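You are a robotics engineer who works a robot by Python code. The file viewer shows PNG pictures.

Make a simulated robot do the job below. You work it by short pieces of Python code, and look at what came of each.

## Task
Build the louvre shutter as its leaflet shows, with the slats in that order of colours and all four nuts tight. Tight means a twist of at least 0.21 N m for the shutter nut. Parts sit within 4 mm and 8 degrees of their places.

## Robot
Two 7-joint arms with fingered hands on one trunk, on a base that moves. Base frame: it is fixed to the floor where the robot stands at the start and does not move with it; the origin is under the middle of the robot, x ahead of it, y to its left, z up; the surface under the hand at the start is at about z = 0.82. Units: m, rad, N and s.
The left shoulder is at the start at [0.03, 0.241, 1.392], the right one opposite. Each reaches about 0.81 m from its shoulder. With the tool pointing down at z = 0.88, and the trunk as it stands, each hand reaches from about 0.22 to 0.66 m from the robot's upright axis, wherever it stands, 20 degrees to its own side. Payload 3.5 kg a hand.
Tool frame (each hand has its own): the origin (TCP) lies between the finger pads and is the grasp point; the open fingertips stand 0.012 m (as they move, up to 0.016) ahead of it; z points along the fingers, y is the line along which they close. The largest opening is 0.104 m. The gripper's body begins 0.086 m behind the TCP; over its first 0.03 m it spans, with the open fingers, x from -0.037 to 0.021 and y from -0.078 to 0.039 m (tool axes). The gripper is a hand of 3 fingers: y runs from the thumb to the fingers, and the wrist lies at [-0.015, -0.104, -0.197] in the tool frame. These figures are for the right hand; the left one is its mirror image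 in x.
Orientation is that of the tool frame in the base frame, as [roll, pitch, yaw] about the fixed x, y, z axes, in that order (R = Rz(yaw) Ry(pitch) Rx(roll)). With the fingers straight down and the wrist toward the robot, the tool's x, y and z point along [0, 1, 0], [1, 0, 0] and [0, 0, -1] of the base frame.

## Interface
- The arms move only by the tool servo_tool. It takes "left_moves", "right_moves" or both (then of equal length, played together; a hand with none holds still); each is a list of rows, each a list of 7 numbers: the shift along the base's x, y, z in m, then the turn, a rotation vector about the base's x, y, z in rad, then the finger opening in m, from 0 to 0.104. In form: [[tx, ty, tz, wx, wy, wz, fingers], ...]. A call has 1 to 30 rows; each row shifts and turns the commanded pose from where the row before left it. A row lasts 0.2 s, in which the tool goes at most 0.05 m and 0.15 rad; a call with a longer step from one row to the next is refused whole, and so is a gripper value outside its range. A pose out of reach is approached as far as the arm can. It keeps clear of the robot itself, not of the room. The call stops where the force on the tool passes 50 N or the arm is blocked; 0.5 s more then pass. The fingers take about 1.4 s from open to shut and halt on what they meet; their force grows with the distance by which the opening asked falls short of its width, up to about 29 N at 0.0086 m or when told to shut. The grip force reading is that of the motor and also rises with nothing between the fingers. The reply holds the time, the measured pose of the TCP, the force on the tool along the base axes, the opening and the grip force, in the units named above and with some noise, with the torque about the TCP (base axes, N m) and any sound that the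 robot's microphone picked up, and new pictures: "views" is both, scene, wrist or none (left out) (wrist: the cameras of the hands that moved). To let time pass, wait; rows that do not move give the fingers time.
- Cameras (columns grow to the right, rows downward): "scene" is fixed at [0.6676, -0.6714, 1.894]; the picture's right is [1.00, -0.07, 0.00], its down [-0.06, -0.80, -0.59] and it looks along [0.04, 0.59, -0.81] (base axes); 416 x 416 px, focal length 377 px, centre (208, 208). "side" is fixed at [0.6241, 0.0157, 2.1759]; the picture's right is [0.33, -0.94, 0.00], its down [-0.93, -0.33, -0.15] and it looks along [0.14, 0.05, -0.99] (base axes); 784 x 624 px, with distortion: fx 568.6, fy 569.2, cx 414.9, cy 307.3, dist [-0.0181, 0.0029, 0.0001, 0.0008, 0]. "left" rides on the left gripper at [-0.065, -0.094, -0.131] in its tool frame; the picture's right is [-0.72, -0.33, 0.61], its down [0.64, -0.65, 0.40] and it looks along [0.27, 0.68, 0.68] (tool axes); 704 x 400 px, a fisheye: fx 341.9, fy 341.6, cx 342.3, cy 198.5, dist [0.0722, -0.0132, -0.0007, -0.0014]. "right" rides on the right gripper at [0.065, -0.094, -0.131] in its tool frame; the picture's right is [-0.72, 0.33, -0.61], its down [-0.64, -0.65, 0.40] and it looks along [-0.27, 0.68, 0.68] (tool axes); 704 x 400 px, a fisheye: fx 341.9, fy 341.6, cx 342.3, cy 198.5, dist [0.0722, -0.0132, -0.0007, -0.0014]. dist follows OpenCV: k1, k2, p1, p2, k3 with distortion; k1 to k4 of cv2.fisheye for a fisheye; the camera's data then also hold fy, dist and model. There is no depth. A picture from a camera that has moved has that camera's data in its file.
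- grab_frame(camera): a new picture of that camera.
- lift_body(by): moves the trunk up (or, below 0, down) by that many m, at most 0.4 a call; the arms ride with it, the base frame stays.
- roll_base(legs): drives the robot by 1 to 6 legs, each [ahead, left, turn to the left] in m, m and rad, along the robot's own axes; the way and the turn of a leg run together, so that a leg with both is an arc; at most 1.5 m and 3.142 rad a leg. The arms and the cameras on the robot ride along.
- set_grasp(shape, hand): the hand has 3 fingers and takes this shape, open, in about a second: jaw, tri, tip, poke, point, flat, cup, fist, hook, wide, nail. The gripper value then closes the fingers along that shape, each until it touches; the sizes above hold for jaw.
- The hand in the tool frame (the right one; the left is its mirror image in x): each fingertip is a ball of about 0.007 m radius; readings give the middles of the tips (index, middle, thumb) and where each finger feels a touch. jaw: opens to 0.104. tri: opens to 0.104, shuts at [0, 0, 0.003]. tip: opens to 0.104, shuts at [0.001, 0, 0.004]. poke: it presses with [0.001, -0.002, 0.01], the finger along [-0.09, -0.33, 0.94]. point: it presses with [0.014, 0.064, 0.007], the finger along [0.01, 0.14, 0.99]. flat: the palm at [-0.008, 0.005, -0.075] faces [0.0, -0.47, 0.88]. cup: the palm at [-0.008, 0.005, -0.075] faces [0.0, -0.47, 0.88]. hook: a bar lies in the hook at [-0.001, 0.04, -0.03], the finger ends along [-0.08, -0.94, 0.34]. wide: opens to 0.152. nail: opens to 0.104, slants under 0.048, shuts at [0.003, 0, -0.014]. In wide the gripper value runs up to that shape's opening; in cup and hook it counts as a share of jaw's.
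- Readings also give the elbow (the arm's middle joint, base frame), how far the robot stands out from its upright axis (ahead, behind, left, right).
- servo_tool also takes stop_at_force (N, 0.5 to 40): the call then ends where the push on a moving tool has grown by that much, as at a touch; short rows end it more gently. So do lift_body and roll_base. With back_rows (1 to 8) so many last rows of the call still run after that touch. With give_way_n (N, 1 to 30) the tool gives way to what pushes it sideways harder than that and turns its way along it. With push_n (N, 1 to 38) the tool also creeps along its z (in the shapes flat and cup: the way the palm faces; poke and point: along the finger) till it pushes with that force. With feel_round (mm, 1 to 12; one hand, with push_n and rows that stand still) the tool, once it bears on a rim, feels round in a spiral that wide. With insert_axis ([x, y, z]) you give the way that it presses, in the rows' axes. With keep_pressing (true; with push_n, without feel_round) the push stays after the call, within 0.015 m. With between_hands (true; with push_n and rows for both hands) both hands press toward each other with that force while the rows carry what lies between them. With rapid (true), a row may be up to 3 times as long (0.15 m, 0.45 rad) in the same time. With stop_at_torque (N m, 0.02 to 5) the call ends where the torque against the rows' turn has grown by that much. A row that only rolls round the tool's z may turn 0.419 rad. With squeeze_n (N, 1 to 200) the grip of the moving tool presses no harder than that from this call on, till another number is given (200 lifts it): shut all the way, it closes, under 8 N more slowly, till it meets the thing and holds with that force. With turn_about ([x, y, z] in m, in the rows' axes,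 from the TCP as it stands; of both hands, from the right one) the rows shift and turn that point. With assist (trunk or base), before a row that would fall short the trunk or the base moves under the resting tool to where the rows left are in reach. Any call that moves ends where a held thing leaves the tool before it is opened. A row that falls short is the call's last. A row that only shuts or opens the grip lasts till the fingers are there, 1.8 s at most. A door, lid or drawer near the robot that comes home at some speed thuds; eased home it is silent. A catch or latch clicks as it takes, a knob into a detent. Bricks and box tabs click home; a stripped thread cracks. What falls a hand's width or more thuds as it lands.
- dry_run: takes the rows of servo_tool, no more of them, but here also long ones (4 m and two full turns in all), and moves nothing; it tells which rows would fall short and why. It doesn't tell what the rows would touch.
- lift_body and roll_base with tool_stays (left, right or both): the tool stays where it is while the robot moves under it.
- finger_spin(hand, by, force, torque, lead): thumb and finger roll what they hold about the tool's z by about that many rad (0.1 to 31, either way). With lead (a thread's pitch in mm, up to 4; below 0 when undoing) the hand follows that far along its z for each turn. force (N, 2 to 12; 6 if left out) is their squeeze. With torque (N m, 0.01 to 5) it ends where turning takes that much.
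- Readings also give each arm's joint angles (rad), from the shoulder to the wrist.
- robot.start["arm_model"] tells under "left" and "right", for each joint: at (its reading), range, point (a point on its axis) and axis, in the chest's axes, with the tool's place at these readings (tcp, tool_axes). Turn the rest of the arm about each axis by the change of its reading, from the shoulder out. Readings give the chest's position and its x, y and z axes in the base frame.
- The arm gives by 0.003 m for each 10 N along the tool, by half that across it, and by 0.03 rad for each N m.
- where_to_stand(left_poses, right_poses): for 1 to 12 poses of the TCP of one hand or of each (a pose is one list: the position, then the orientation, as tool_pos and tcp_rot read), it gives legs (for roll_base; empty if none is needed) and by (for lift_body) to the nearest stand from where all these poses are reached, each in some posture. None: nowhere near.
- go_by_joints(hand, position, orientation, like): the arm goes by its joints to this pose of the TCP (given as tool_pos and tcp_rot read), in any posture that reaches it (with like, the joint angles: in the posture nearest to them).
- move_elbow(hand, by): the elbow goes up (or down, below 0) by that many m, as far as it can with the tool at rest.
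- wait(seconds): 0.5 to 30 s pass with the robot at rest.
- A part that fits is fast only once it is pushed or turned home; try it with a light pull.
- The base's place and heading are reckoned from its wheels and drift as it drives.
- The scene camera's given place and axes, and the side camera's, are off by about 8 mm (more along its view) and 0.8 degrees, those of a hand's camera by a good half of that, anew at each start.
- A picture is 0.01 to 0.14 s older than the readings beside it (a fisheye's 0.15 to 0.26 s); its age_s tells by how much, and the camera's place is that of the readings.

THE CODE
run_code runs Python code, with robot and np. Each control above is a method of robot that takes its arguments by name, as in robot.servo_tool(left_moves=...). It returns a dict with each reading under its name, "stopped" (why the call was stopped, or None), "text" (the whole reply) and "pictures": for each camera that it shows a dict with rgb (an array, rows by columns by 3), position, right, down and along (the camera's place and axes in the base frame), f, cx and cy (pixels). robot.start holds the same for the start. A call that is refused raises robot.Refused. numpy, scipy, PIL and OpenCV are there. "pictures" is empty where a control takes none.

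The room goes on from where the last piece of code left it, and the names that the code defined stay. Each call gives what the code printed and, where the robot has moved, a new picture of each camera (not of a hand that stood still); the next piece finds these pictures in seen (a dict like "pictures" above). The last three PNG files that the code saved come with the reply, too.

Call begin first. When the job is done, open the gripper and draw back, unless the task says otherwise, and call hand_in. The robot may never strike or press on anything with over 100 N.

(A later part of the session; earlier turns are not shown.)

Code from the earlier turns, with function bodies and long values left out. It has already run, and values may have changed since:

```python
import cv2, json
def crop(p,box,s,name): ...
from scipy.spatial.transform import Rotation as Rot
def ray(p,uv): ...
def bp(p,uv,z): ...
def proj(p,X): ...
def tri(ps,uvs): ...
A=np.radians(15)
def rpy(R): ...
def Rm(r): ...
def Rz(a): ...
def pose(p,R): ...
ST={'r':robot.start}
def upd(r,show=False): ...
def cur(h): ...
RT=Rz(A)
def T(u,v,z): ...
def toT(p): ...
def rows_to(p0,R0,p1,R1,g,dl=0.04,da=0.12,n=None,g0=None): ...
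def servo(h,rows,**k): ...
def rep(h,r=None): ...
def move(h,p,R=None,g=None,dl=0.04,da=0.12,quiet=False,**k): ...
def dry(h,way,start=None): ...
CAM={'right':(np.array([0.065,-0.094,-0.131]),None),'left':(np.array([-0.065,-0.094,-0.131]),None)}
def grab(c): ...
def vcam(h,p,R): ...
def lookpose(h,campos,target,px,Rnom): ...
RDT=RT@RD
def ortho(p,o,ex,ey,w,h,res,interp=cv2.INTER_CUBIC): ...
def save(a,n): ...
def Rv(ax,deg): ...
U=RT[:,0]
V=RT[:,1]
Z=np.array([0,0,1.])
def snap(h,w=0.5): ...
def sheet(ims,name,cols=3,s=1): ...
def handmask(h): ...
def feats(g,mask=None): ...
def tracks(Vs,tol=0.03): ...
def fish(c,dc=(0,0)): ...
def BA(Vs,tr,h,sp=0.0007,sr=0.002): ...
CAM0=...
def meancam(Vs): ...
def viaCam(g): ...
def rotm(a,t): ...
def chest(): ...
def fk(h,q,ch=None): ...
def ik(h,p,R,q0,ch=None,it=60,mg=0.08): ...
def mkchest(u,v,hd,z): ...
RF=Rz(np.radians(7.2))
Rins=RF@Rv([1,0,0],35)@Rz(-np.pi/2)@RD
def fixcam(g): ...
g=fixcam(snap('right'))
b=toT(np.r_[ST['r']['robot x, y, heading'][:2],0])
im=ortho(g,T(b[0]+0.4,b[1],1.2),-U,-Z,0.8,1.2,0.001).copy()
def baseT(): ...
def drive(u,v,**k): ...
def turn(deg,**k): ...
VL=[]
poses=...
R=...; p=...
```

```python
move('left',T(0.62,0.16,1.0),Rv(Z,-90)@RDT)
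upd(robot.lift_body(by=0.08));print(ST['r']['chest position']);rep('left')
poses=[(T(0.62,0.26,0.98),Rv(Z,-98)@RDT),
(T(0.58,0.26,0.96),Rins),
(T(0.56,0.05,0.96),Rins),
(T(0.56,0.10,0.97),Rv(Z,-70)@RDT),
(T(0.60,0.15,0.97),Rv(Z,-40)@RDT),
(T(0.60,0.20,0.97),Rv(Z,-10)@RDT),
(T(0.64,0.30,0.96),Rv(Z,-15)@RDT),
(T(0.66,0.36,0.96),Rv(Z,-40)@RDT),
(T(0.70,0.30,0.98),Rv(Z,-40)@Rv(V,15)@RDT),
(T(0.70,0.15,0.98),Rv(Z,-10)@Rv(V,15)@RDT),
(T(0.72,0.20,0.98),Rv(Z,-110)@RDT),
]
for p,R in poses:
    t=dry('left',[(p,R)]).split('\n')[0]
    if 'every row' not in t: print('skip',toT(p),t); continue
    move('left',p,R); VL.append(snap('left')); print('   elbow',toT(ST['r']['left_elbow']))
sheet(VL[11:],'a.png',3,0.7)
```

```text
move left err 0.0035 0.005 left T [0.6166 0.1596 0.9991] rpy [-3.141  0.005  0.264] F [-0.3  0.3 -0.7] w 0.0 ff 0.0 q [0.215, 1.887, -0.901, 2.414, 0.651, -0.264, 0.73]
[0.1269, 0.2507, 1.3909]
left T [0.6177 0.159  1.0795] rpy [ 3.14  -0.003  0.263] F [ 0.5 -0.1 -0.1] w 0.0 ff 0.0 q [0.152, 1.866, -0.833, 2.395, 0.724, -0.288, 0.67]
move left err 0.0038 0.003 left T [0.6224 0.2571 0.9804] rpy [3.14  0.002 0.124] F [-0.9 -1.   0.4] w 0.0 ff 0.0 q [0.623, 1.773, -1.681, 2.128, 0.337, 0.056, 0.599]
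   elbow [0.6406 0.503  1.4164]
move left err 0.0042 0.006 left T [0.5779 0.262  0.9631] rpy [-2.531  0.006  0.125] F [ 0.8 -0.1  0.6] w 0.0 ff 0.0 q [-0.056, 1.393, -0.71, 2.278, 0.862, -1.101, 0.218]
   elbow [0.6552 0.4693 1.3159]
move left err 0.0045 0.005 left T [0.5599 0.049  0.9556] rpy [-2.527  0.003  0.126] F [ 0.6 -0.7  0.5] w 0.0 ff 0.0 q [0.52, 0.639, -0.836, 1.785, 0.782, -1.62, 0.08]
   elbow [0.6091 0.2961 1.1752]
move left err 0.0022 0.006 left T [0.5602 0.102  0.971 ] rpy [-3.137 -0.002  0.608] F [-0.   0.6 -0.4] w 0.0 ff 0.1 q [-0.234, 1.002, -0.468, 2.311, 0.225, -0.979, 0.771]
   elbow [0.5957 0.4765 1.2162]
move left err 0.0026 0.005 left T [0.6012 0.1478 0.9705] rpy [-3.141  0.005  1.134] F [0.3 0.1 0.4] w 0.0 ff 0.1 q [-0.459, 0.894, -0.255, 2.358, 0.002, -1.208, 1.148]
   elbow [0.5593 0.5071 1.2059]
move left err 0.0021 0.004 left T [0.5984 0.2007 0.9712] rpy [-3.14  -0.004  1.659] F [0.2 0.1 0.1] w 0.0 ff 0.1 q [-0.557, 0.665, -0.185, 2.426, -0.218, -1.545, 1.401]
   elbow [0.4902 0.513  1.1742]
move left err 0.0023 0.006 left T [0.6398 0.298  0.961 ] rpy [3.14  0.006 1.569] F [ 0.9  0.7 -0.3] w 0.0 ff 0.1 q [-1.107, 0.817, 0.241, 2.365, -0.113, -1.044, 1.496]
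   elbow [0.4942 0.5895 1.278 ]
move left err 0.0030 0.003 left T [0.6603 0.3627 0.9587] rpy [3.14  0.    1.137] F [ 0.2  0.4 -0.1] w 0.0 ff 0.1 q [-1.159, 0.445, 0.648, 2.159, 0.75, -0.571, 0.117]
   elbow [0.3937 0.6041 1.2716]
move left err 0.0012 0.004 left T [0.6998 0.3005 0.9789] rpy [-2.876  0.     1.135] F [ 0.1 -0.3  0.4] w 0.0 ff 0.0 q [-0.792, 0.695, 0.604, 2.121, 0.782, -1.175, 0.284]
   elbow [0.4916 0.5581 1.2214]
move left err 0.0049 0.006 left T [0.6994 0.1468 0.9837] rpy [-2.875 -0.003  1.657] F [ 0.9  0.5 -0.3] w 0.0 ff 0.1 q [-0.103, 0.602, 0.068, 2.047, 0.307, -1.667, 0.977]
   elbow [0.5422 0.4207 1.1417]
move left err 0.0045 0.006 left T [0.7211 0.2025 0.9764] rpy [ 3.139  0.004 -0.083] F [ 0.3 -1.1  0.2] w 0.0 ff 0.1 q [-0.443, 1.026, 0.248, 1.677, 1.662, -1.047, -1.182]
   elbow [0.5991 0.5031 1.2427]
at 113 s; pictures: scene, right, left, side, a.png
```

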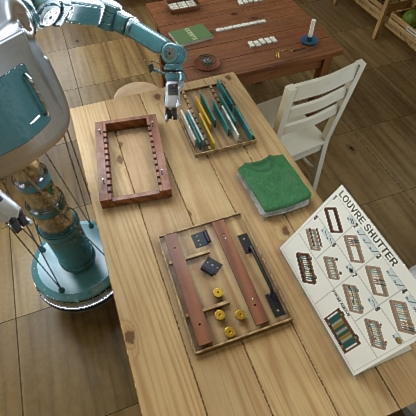

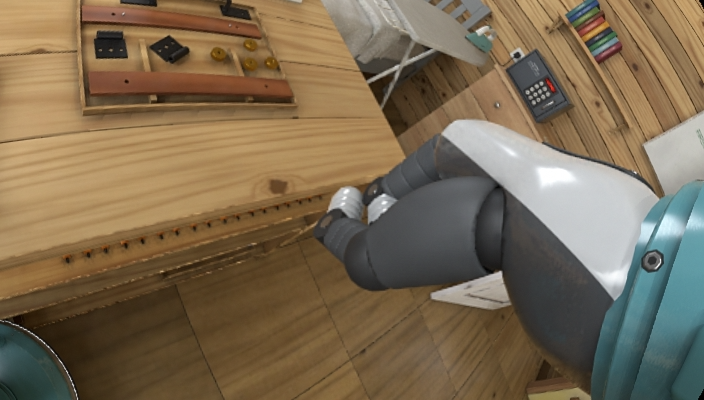

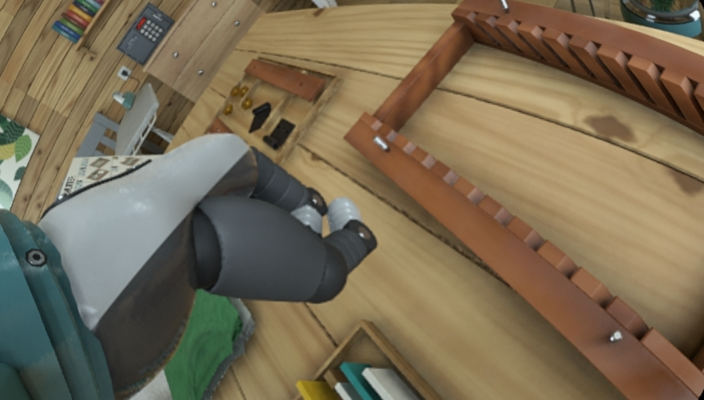

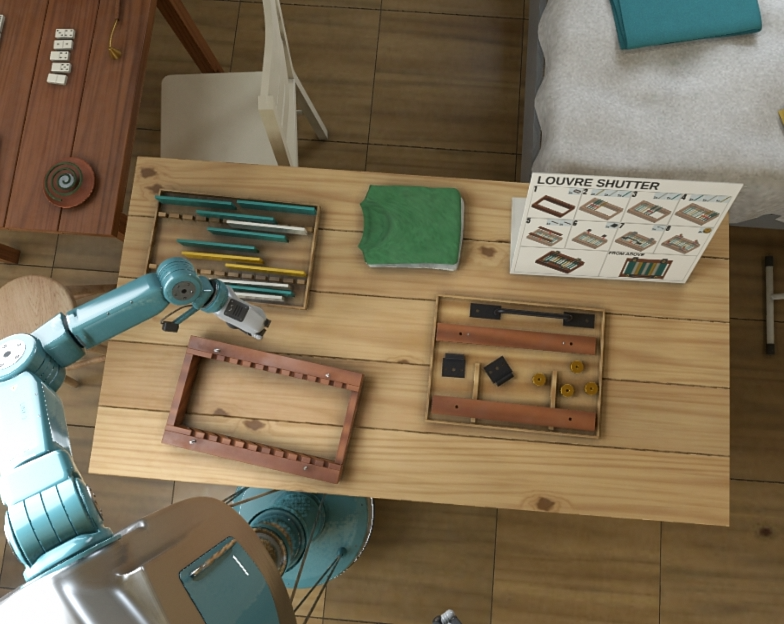

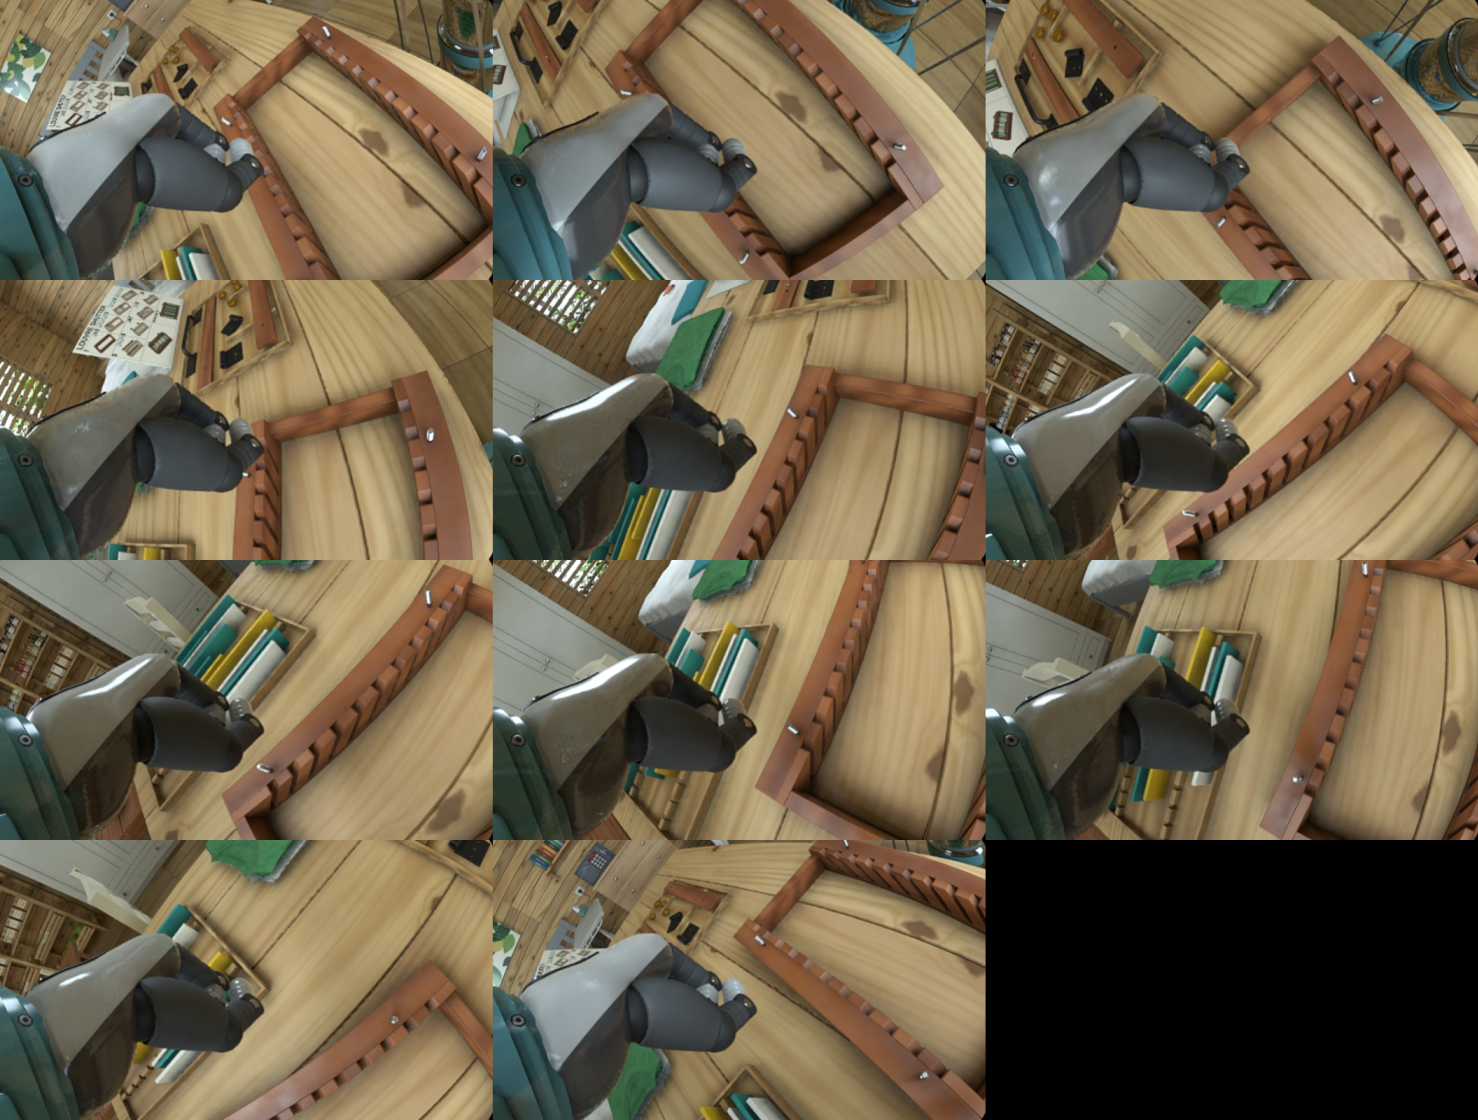

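```python
CAM0['left']=meancam(VL);print(CAM0['left'])
def handmask(h):
    m=np.full((400,704),255,np.uint8)
    poly=np.array([(305,215),(335,178),(430,125),(460,110),(560,135),(650,180),(704,170),(704,400),(560,400),(490,285),(400,298),(340,290)])
    if h=='left': poly=np.array([(385,235),(360,190),(260,135),(225,125),(120,160),(30,205),(0,195),(0,400),(140,400),(200,305),(325,312),(355,285)])
    cv2.fillPoly(m,[poly.astype(np.int32)],0); m[:4]=0;m[-4:]=0;m[:,:4]=0;m[:,-4:]=0
    return m
VL3=[]
for g in VL:
    p2,R2=viaCam(g);g3=dict(g);g3['tp']=(g['tp']+p2)/2;g3['tR']=Rot.from_matrix([g['tR'],R2]).mean().as_matrix();VL3.append(g3)
trL=tracks(VL3);print(len(trL))
(c,M,d,X),dc=BA(VL3,trL,'left',5e-4,1e-3);print(c,M);print(np.c_[d[:,:3]*1000,d[:,3:]*1000].round(2))
CAM['left']=(c.copy(),M.copy())
print(np.bincount([a for _,o in trL for a,u in o]))
WL=[]
for g,dd in zip(VL3,d):
    p=g['tp']+dd[:3];R=Rot.from_rotvec(dd[3:]).as_matrix()@g['tR'];w=dict(g,**vcam('left',p,R),p=p,R=R);w['cx']+=dc[0];w['cy']+=dc[1];WL.append(w)
zz=X[:,2];print(np.histogram(zz[(zz>0.8)&(zz<0.88)],bins=40,range=(0.8,0.88))[0])
```

```text
(array([-0.065 , -0.0937, -0.1309]), array([[-0.7194, -0.3265,  0.6131],
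       [ 0.6408, -0.6526,  0.4044],
       [ 0.2681,  0.6838,  0.6787]]))
562
obs 2014 median px 0.2059006816094966 he [-4.6683  1.2838 -5.0498] [ 0.1813  0.2067 -0.0852] dc [-0.1865 -0.2553] sd [0.2543 0.2693 0.5858] [0.047  0.0352 0.0527]
[-0.0697 -0.0925 -0.1359] [[-0.7177 -0.3274  0.6147]
 [ 0.6413 -0.6548  0.4   ]
 [ 0.2716  0.6812  0.6799]]
[[-0.08 -0.04 -0.32  0.16  0.99 -0.16]
 [ 0.28  0.2  -0.    0.31 -0.    0.49]
 [-0.5   0.07  0.08 -0.77  0.73  0.42]
 [-0.39 -0.36 -0.32 -0.39  1.63 -1.59]
 [ 0.6   0.21 -0.43  0.57  0.99 -0.8 ]
 [-0.   -0.44  0.17 -0.77 -0.55  0.03]
 [ 0.2   1.18  0.61  1.47 -0.63 -0.62]
 [ 0.41 -0.25  0.15 -0.52 -0.9   0.22]
 [ 0.41  0.01  0.02  0.34  0.84 -0.88]
 [ 0.33  0.24  0.03  0.32 -1.43  0.7 ]
 [-0.32  0.02 -0.11 -0.44  0.77  0.26]
 [-0.45  0.27  0.11 -0.17  0.3  -0.18]
 [-0.29 -0.03  0.43 -0.96 -0.27  1.8 ]
 [ 0.13 -0.12  0.26 -0.2  -0.33 -0.31]
 [ 0.48  0.03  0.08  1.15 -0.06  0.33]
 [-0.42  0.65 -0.35 -0.02  0.69  0.01]
 [-0.12 -0.54  0.24 -0.4  -0.33  0.34]
 [ 0.2   0.01 -0.41  0.4  -1.51 -0.69]
 [ 0.28 -0.71  0.09 -0.66  0.06 -1.16]
 [ 0.02 -0.72 -0.39 -0.01 -0.26  1.29]
 [-0.22  0.24 -0.1   0.83 -1.39  0.01]
 [-0.54  0.1   0.17  0.35  0.23  0.05]]
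[182 213 188  71  44  49  72  57  92 126  64 119  59  46  92  45 134 117  45  73  45  81]
[ 1  2  0  2  0  2  1  5  7 17 21 11  9 10 11 11  9  9  7 11 14  4  8  2  4  1  3  8  6  4  3 16 16 14  3  0  0  1  1  2]
at 113 s; pictures: none, as the robot has not moved
```

```python
def top(g,o,Rf,x0,x1,y0,y1,z,res,grid=0.01,lab=0.05):
    # picture: up=+x, left=+y of frame (o,Rf)
    oo=np.r_[o[:2],0]+Rf@np.array([x1,y1,z]);im=ortho(g,oo,-Rf[:,1],-Rf[:,0],y1-y0,x1-x0,res).copy()
    if grid:
        for y in np.arange(np.ceil(y0/grid-1e-6),np.floor(y1/grid+1e-6)+1)*grid:
            c=int(round((y1-y)/res));big=abs(y/lab-round(y/lab))<1e-3
            cv2.line(im,(c,0),(c,12 if big else 6),(0,0,255),1);cv2.line(im,(c,im.shape[0]-(12 if big else 6)),(c,im.shape[0]),(0,0,255),1)
            if big: cv2.putText(im,'%d'%round(y*1000),(c-12,25),0,0.4,(0,0,255),1)
        for x in np.arange(np.ceil(x0/grid-1e-6),np.floor(x1/grid+1e-6)+1)*grid:
            c=int(round((x1-x)/res));big=abs(x/lab-round(x/lab))<1e-3
            cv2.line(im,(0,c),(12 if big else 6,c),(0,0,255),1);cv2.line(im,(im.shape[1]-(12 if big else 6),c),(im.shape[1],c),(0,0,255),1)
            if big: cv2.putText(im,'%d'%round(x*1000),(14,c+4),0,0.4,(0,0,255),1)
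    return im
FO=T(0.549,0.195,0)
sheet([top(WL[i],FO,RF,-0.15,0.15,-0.23,0.23,0.866,0.0006) for i in (10,12,13,16,17,21)],'a.png',2)
```

```text
at 113 s; pictures: a.png
```

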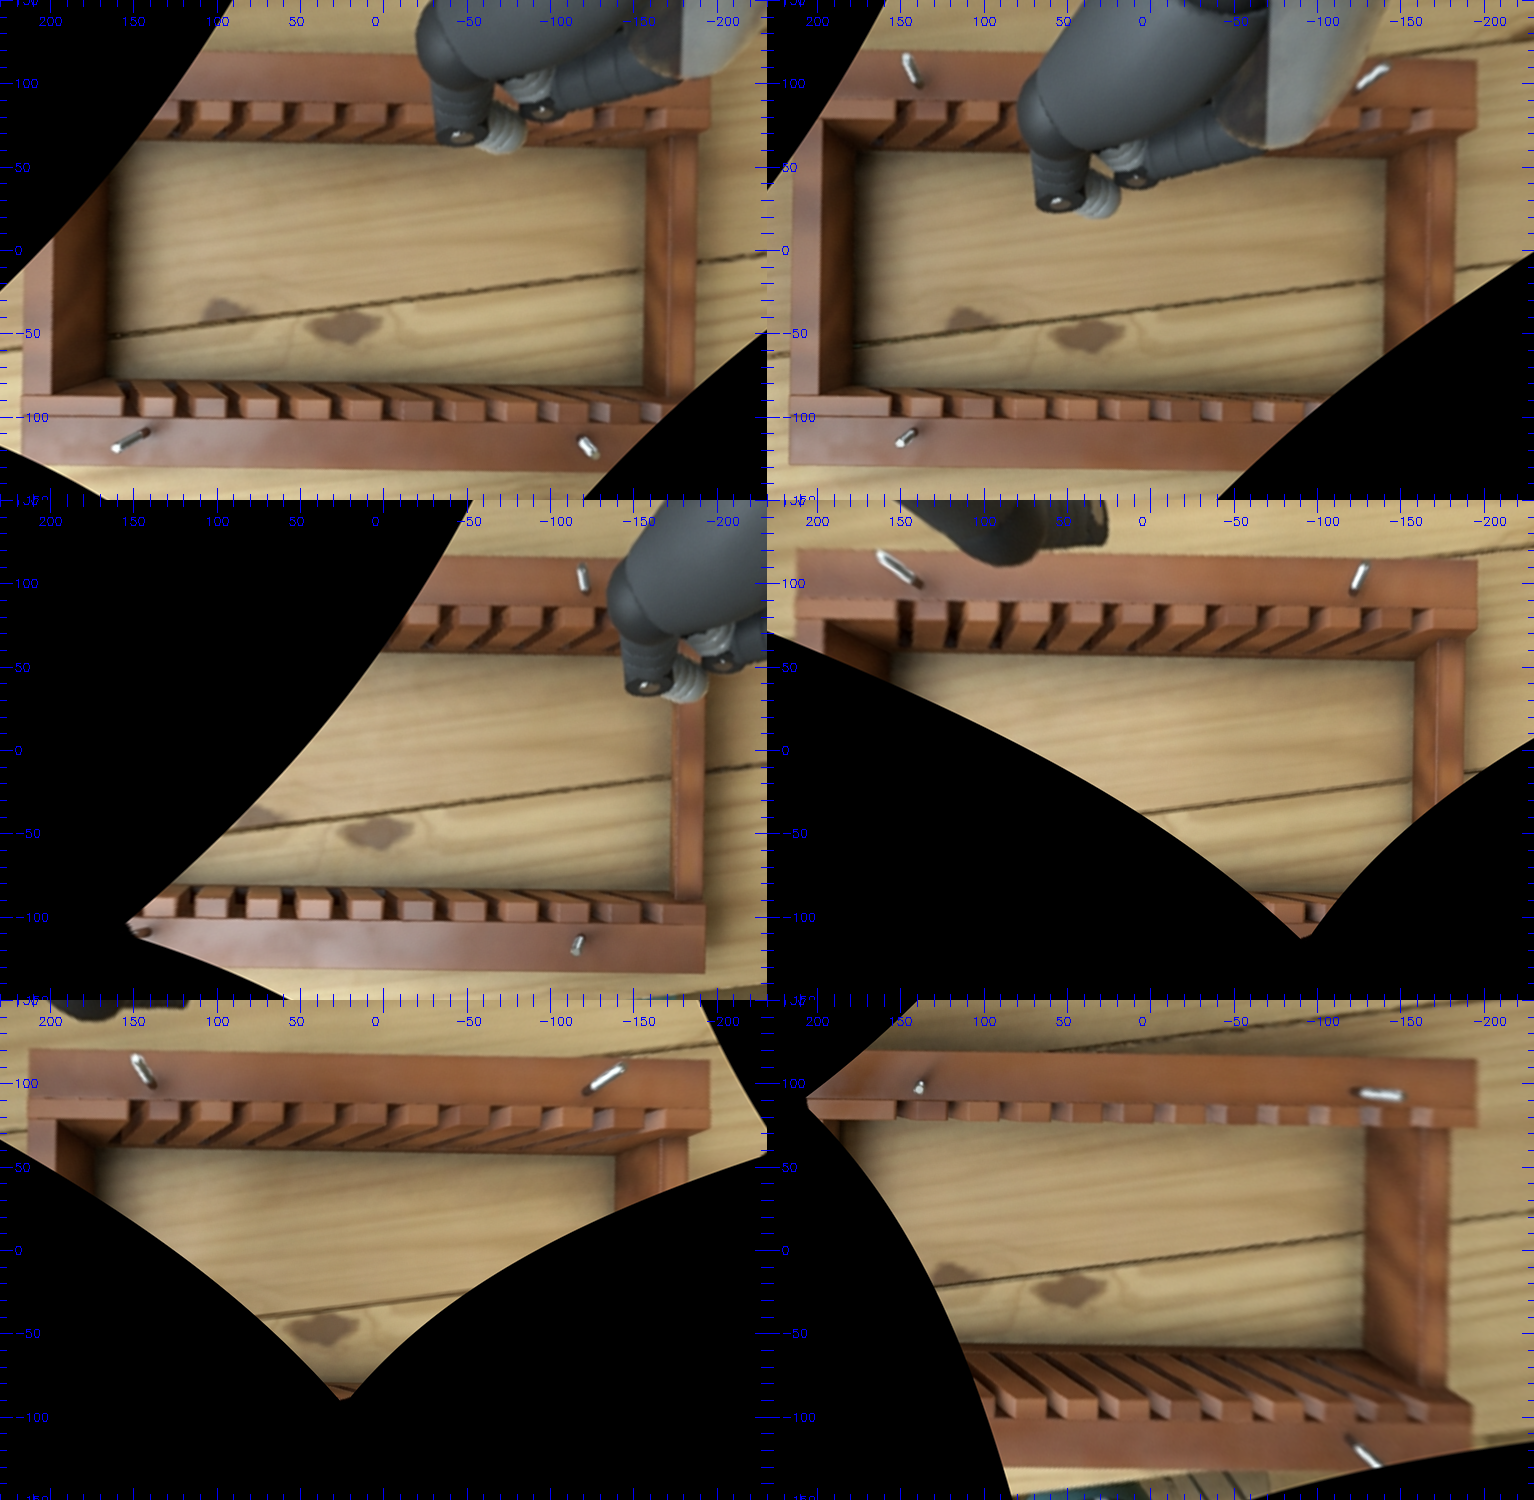

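```python
FO=FO+RF@np.array([-0.0065,0.0105,0]);RF=Rz(np.radians(7.2-0.75))
def side(g,o,Rf,x,y0,y1,z0,z1,res):
    oo=np.r_[o[:2],0]+Rf@np.array([x,y1,z1]);im=ortho(g,oo,-Rf[:,1],-Z,y1-y0,z1-z0,res).copy()
    for y in np.arange(np.ceil(y0/0.01-1e-6),np.floor(y1/0.01+1e-6)+1)*0.01:
        c=int(round((y1-y)/res));cv2.line(im,(c,0),(c,8),(0,0,255),1);cv2.putText(im,'%d'%round(y*1000),(c-12,20),0,0.35,(0,0,255),1)
    for z in np.arange(np.ceil(z0/0.01-1e-6),np.floor(z1/0.01+1e-6)+1)*0.01:
        c=int(round((z1-z)/res));cv2.line(im,(0,c),(8,c),(0,0,255),1);cv2.putText(im,'%d'%round(z*1000),(10,c+4),0,0.35,(0,0,255),1)
    return im
sheet([side(WL[i],FO,RF,0.0835,-0.21,0.21,0.81,0.89,0.00028) for i in (16,17,15)]+[side(WL[21],FO,RF,-0.0835,-0.21,0.21,0.81,0.89,0.00028)],'a.png',1)
sheet([top(WL[i],FO,RF,0.065,0.135,-0.21,0.21,0.866,0.00028) for i in (17,19,21)]+[top(WL[i],FO,RF,-0.135,-0.065,-0.21,0.21,0.866,0.00028) for i in (10,13)],'b.png',1)
```

```text
at 113 s; pictures: a.png, b.png
```

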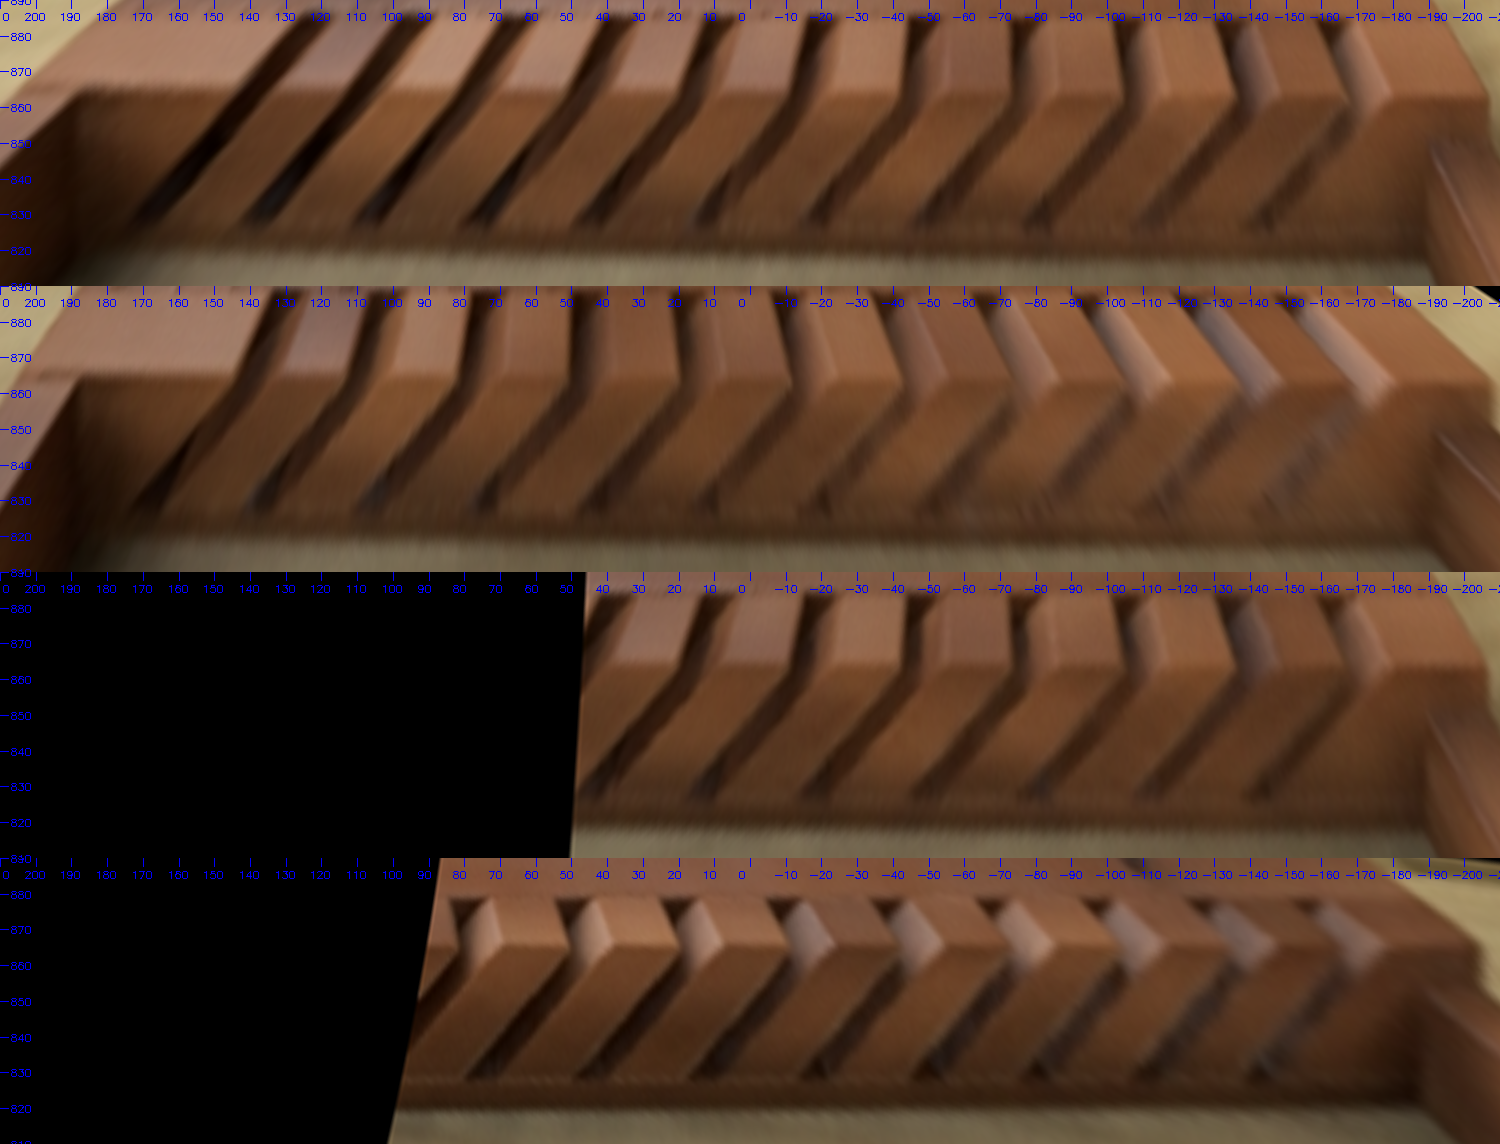

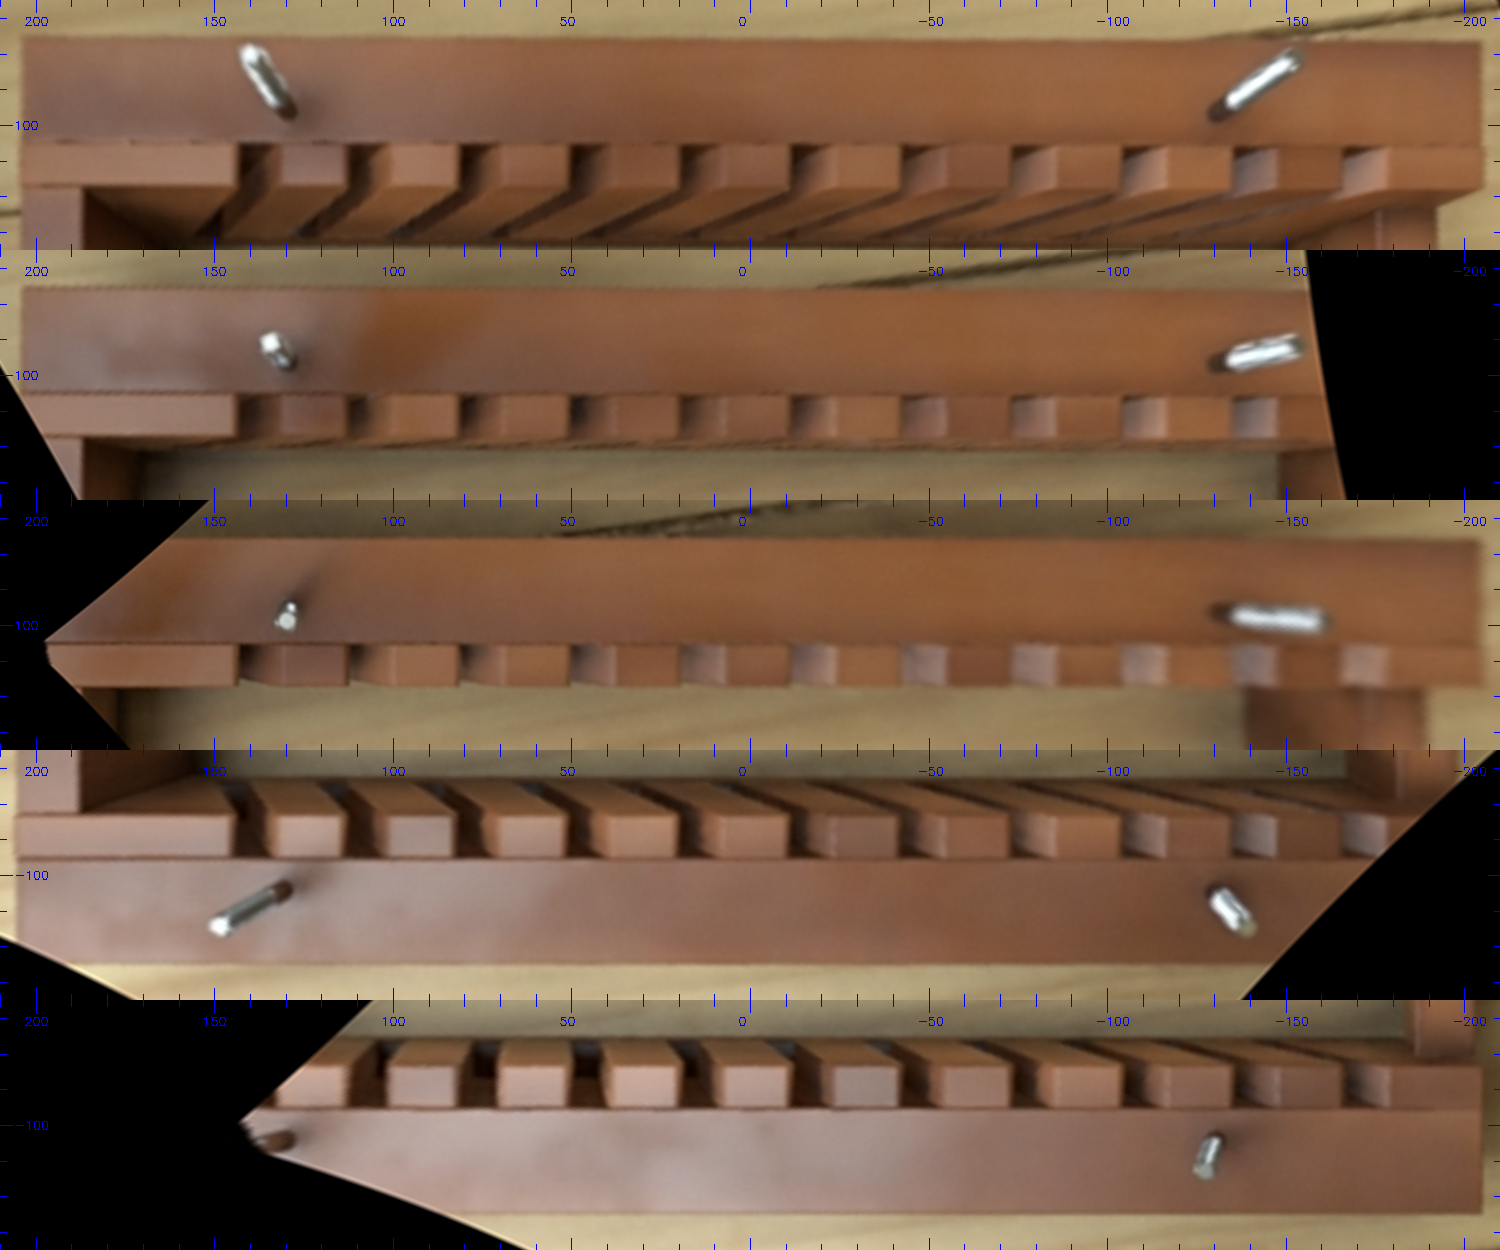

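```python
O0=np.zeros(3)
sheet([top(WL[i],O0,RT,0.78,1.08,0.10,0.56,0.868,0.0006) for i in (0,1,3,4,6,7)],'a.png',2)
```

```text
at 113 s; pictures: a.png
```

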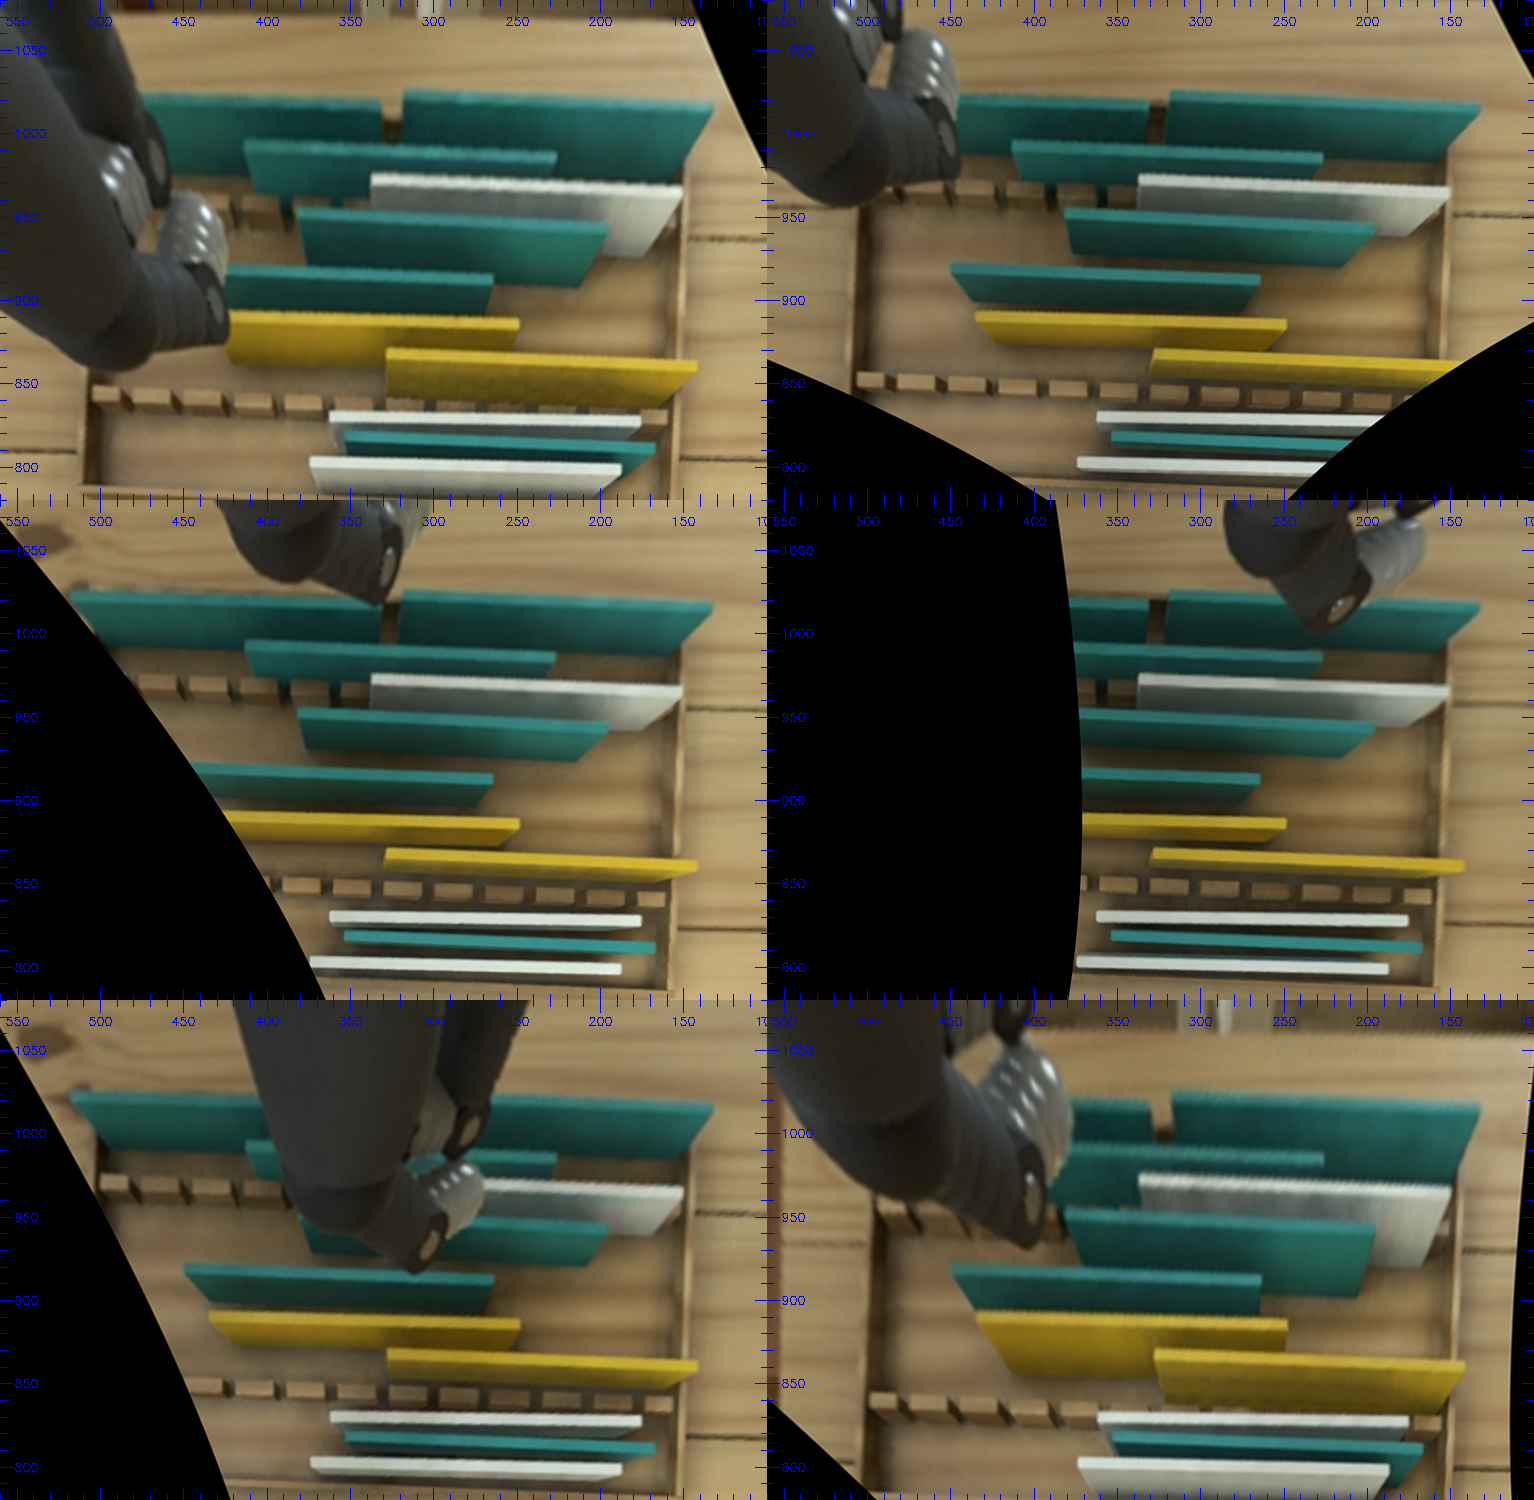

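```python
from scipy.ndimage import map_coordinates
def prep(g):
    if 'f32' not in g: g['f32']=cv2.GaussianBlur(np.sqrt(g['rgb'].astype(np.float32))*16,(0,0),0.6)
    return g['f32']
def samp(im,uv):
    s=uv.shape[:-1];m=uv.reshape(1,-1,2).astype(np.float32)
    out=[cv2.remap(im,m[:,i:i+30000,0],m[:,i:i+30000,1],cv2.INTER_CUBIC,borderMode=cv2.BORDER_REPLICATE)[0] for i in range(0,m.shape[1],30000)]
    return np.concatenate(out).reshape(s+(3,))
def occl(o,Pn,boxes,eps=0.0012):
    hid=np.zeros(len(Pn),bool)
    for c,R,hs in boxes:
        a=(o-c)@R;d=(Pn-c)@R-a;d[np.abs(d)<1e-12]=1e-12;hh=np.asarray(hs)-0.0003
        t1=(-hh-a)/d;t2=(hh-a)/d;tn=np.minimum(t1,t2).max(1);tf=np.maximum(t1,t2).min(1)
        hid|=(tn<tf)&(tn<1-eps/np.linalg.norm(d,axis=1))&(tf>0)
    return hid
def segpts(segs,step=0.004,trim=0.0015):
    idx=[];ts=[]
    for i,(a,b) in enumerate(segs):
        L=np.linalg.norm(b-a);n=max(1,int((L-2*trim)/step+0.5));t=(trim+(np.arange(n)+0.5)/n*(L-2*trim))/L
        idx+= [i]*n;ts+=list(t)
    return np.array(idx),np.array(ts)
def measure(g,Pn,Dn,rng,mask,thr=2.0):
    uv=proj(g,Pn);t=proj(g,Pn+Dn*1e-4)-uv;t/=np.linalg.norm(t,axis=1,keepdims=True)+1e-12;n=np.c_[-t[:,1],t[:,0]]
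    H,W=g['rgb'].shape[:2];ok=(uv[:,0]>4)&(uv[:,0]<W-5)&(uv[:,1]>4)&(uv[:,1]<H-5)&((Pn-g['position'])@g['along']>0)
    if mask is not None: ok[ok]&=mask[uv[ok,1].astype(int),uv[ok,0].astype(int)]>0
    s=np.arange(-rng-1,rng+1.01,0.25);al=np.array([-1.5,-0.5,0.5,1.5])
    q=uv[:,None,None]+s[None,:,None,None]*n[:,None,None]+al[None,None,:,None]*t[:,None,None]
    I=samp(prep(g),q).mean(2);G=np.linalg.norm(I[:,4:]-I[:,:-4],axis=2);s=s[2:-2]
    pk=(G[:,1:-1]>=G[:,:-2])&(G[:,1:-1]>G[:,2:]);sc=np.where(pk,np.sqrt(G[:,1:-1])*np.exp(-0.5*(s[1:-1]/(0.8*rng))**2),0)
    k=sc.argmax(1)+1;r=np.arange(len(k));a,b,c_=G[r,k-1],G[r,k],G[r,k+1]
    off=s[k]+0.25*0.5*(a-c_)/np.minimum(a-2*b+c_,-1e-6);ok&=(sc.max(1)>0)&(b>thr)
    return ok,uv+off[:,None]*n,n,np.clip(b/10,0.2,1)
def efit(views,model,x0,sig,rngs=(4,2.5,1.5,1.2),step=0.004,masks=None,camfn=None,verbose=True,thr=2.0):
    # model(x,k)->(segs,boxes); camfn(x,k)->camera
    x=np.array(x0,float);x0=x.copy();sig=np.array(sig,float)
    for rng in rngs:
        obs=[]
        for k,g0 in enumerate(views):
            g=camfn(x,k) if camfn else g0;g['f32']=prep(g0)
            segs,boxes=model(x,k);segs=np.array(segs);i,t=segpts(segs,step)
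            Pn=segs[i,0]+t[:,None]*(segs[i,1]-segs[i,0]);D=segs[i,1]-segs[i,0];D/=np.linalg.norm(D,axis=1,keepdims=True)
            mk=masks[k] if masks is not None else (handmask(g0['hand']) if 'hand' in g0 else None)
            ok,uv,n,w=measure(g,Pn,D,rng,mk,thr);ok&=~occl(np.array(g['position']),Pn,boxes)
            obs.append((i[ok],t[ok],uv[ok],n[ok],w[ok]))
        def f(y,raw=False):
            xx=x0+y*sig;R=[]
            for k,(i,t,uv,n,w) in enumerate(obs):
                if len(i)==0: continue
                segs=np.array(model(xx,k)[0]);Pn=segs[i,0]+t[:,None]*(segs[i,1]-segs[i,0])
                e=((proj(camfn(xx,k) if camfn else views[k],Pn)-uv)*n).sum(1);R.append(e if raw else e*w/0.4)
            R=np.concatenate(R) if R else np.zeros(0)
            return R if raw else np.r_[R,y]
        y=(x-x0)/sig;N=len(y)
        for it in range(4):
            r=f(y);J=np.array([(f(y+1e-3*np.eye(N)[j])-r)/1e-3 for j in range(N)]).T
            w=1/(1+(r/max(1.0,rng*0.8))**2);w[-N:]=1
            H=J.T@(w[:,None]*J);y=y-np.linalg.solve(H,J.T@(w*r))
        x=x0+y*sig
    e=f(y,True);sd=np.sqrt(np.diag(np.linalg.inv(H)))*sig
    if verbose: print('efit n',len(e),'med px %.2f'%(np.median(np.abs(e)) if len(e) else -1),'inl %.2f'%((np.abs(e)<0.6).mean() if len(e) else 0))
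    return x,sd
def boxsegs(c,R,hs):
    S=[]
    for ax in range(3):
        o=[a for a in range(3) if a!=ax]
        for s1 in(-1,1):
            for s2 in(-1,1):
                a=np.zeros(3);a[o[0]]=s1*hs[o[0]];a[o[1]]=s2*hs[o[1]];b=a.copy();a[ax]=-hs[ax];b[ax]=hs[ax];S.append((c+R@a,c+R@b))
    return S
def draw(g,segs,boxes=(),s=2,col=(255,0,255),im=None,step=0.002):
    im=cv2.resize(g['rgb'],None,fx=s,fy=s,interpolation=cv2.INTER_CUBIC) if im is None else im
    segs=np.array(segs);i,t=segpts(segs,step,0);Pn=segs[i,0]+t[:,None]*(segs[i,1]-segs[i,0])
    Pn=Pn[~occl(np.array(g['position']),Pn,boxes)&((Pn-g['position'])@g['along']>0)]
    for u,v in (proj(g,Pn)+0.5)*s-0.5:
        if 0<=u<im.shape[1]-1 and 0<=v<im.shape[0]-1: im[int(round(v)),int(round(u))]=col
    return im
FD=dict(hl=0.2045,hw=0.1245,xi=0.083,xs=0.095,y0=0.1435,mw=0.0125,pitch=0.0309,ang=np.radians(38),dep=0.039,yr=0.188)
def frame_local(D,walls=True,slots=range(11)):
    S=[]
    for s in(-1,1):
        S+=[((s*D['hw'],-D['hl'],0),(s*D['hw'],D['hl'],0))]
        for e in(-1,1): S+=[((s*D['hw'],e*D['hl'],0),(s*D['xi'],e*D['hl'],0))]
        for k in slots:
            a=D['y0']-k*D['pitch'];b=a-D['mw']
            S+=[((s*D['xi'],a,0),(s*D['xs'],a,0)),((s*D['xi'],b,0),(s*D['xs'],b,0)),((s*D['xs'],a,0),(s*D['xs'],b,0))]
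            if k<10:S+=[((s*D['xi'],b,0),(s*D['xi'],a-D['pitch'],0))]
            if walls:
                for y in(a,b):S+=[((s*D['xi'],y,0),(s*D['xi'],y+D['dep']*np.tan(D['ang']),-D['dep']))]
        S+=[((s*D['xi'],D['y0'],0),(s*D['xi'],D['yr'],0))]
    S+=[((-D['xi'],D['hl'],0),(D['xi'],D['hl'],0)),((-D['xi'],D['yr'],0),(D['xi'],D['yr'],0))]
    B=[(np.array([s*(D['hw']+D['xi'])/2,0,-0.023]),np.array([(D['hw']-D['xi'])/2,D['hl'],0.023])) for s in(-1,1)]
    return np.array(S,float),B
def fworld(o,R,SB): return SB[0]@R.T+o,[(o+R@c,R,h) for c,h in SB[1]]
keys=list(FD)
import functools
@functools.lru_cache(4)
def _fm(x):
    x=np.array(x);return fworld(x[:3],Rz(x[3]),frame_local(dict(zip(keys,x[4:]))))
x,sd=efit(WL[8:],lambda x,k:_fm(tuple(x)),np.r_[FO[:2],0.866,np.radians(6.45),[FD[k] for k in keys]],[.003]*3+[.01]+[.002]*7+[.05,1e-5,.002])
FD=dict(zip(keys,x[4:]));FO=x[:3].copy();RF=Rz(x[3]);print(toT(FO),np.degrees(x[3]),{k:round(v*1000,2) for k,v in FD.items()},np.degrees(FD['ang']),sd*1000)
sheet([draw(WL[i],*_fm(tuple(x))) for i in (16,21)],'a.png',1)
```

```text
efit n 7578 med px 0.30 inl 0.77
[0.5436 0.2063 0.8659] 6.372919327314386 {'hl': np.float64(205.16), 'hw': np.float64(124.73), 'xi': np.float64(83.06), 'xs': np.float64(95.08), 'y0': np.float64(143.3), 'mw': np.float64(9.33), 'pitch': np.float64(31.16), 'ang': np.float64(693.8), 'dep': np.float64(39.0), 'yr': np.float64(187.48)} 39.751552914667734 [0.0073 0.0345 0.0282 0.0615 0.0389 0.0176 0.0106 0.0248 0.0519 0.0311 0.0056 0.8496 0.01   0.0538]
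at 113 s; pictures: a.png
```

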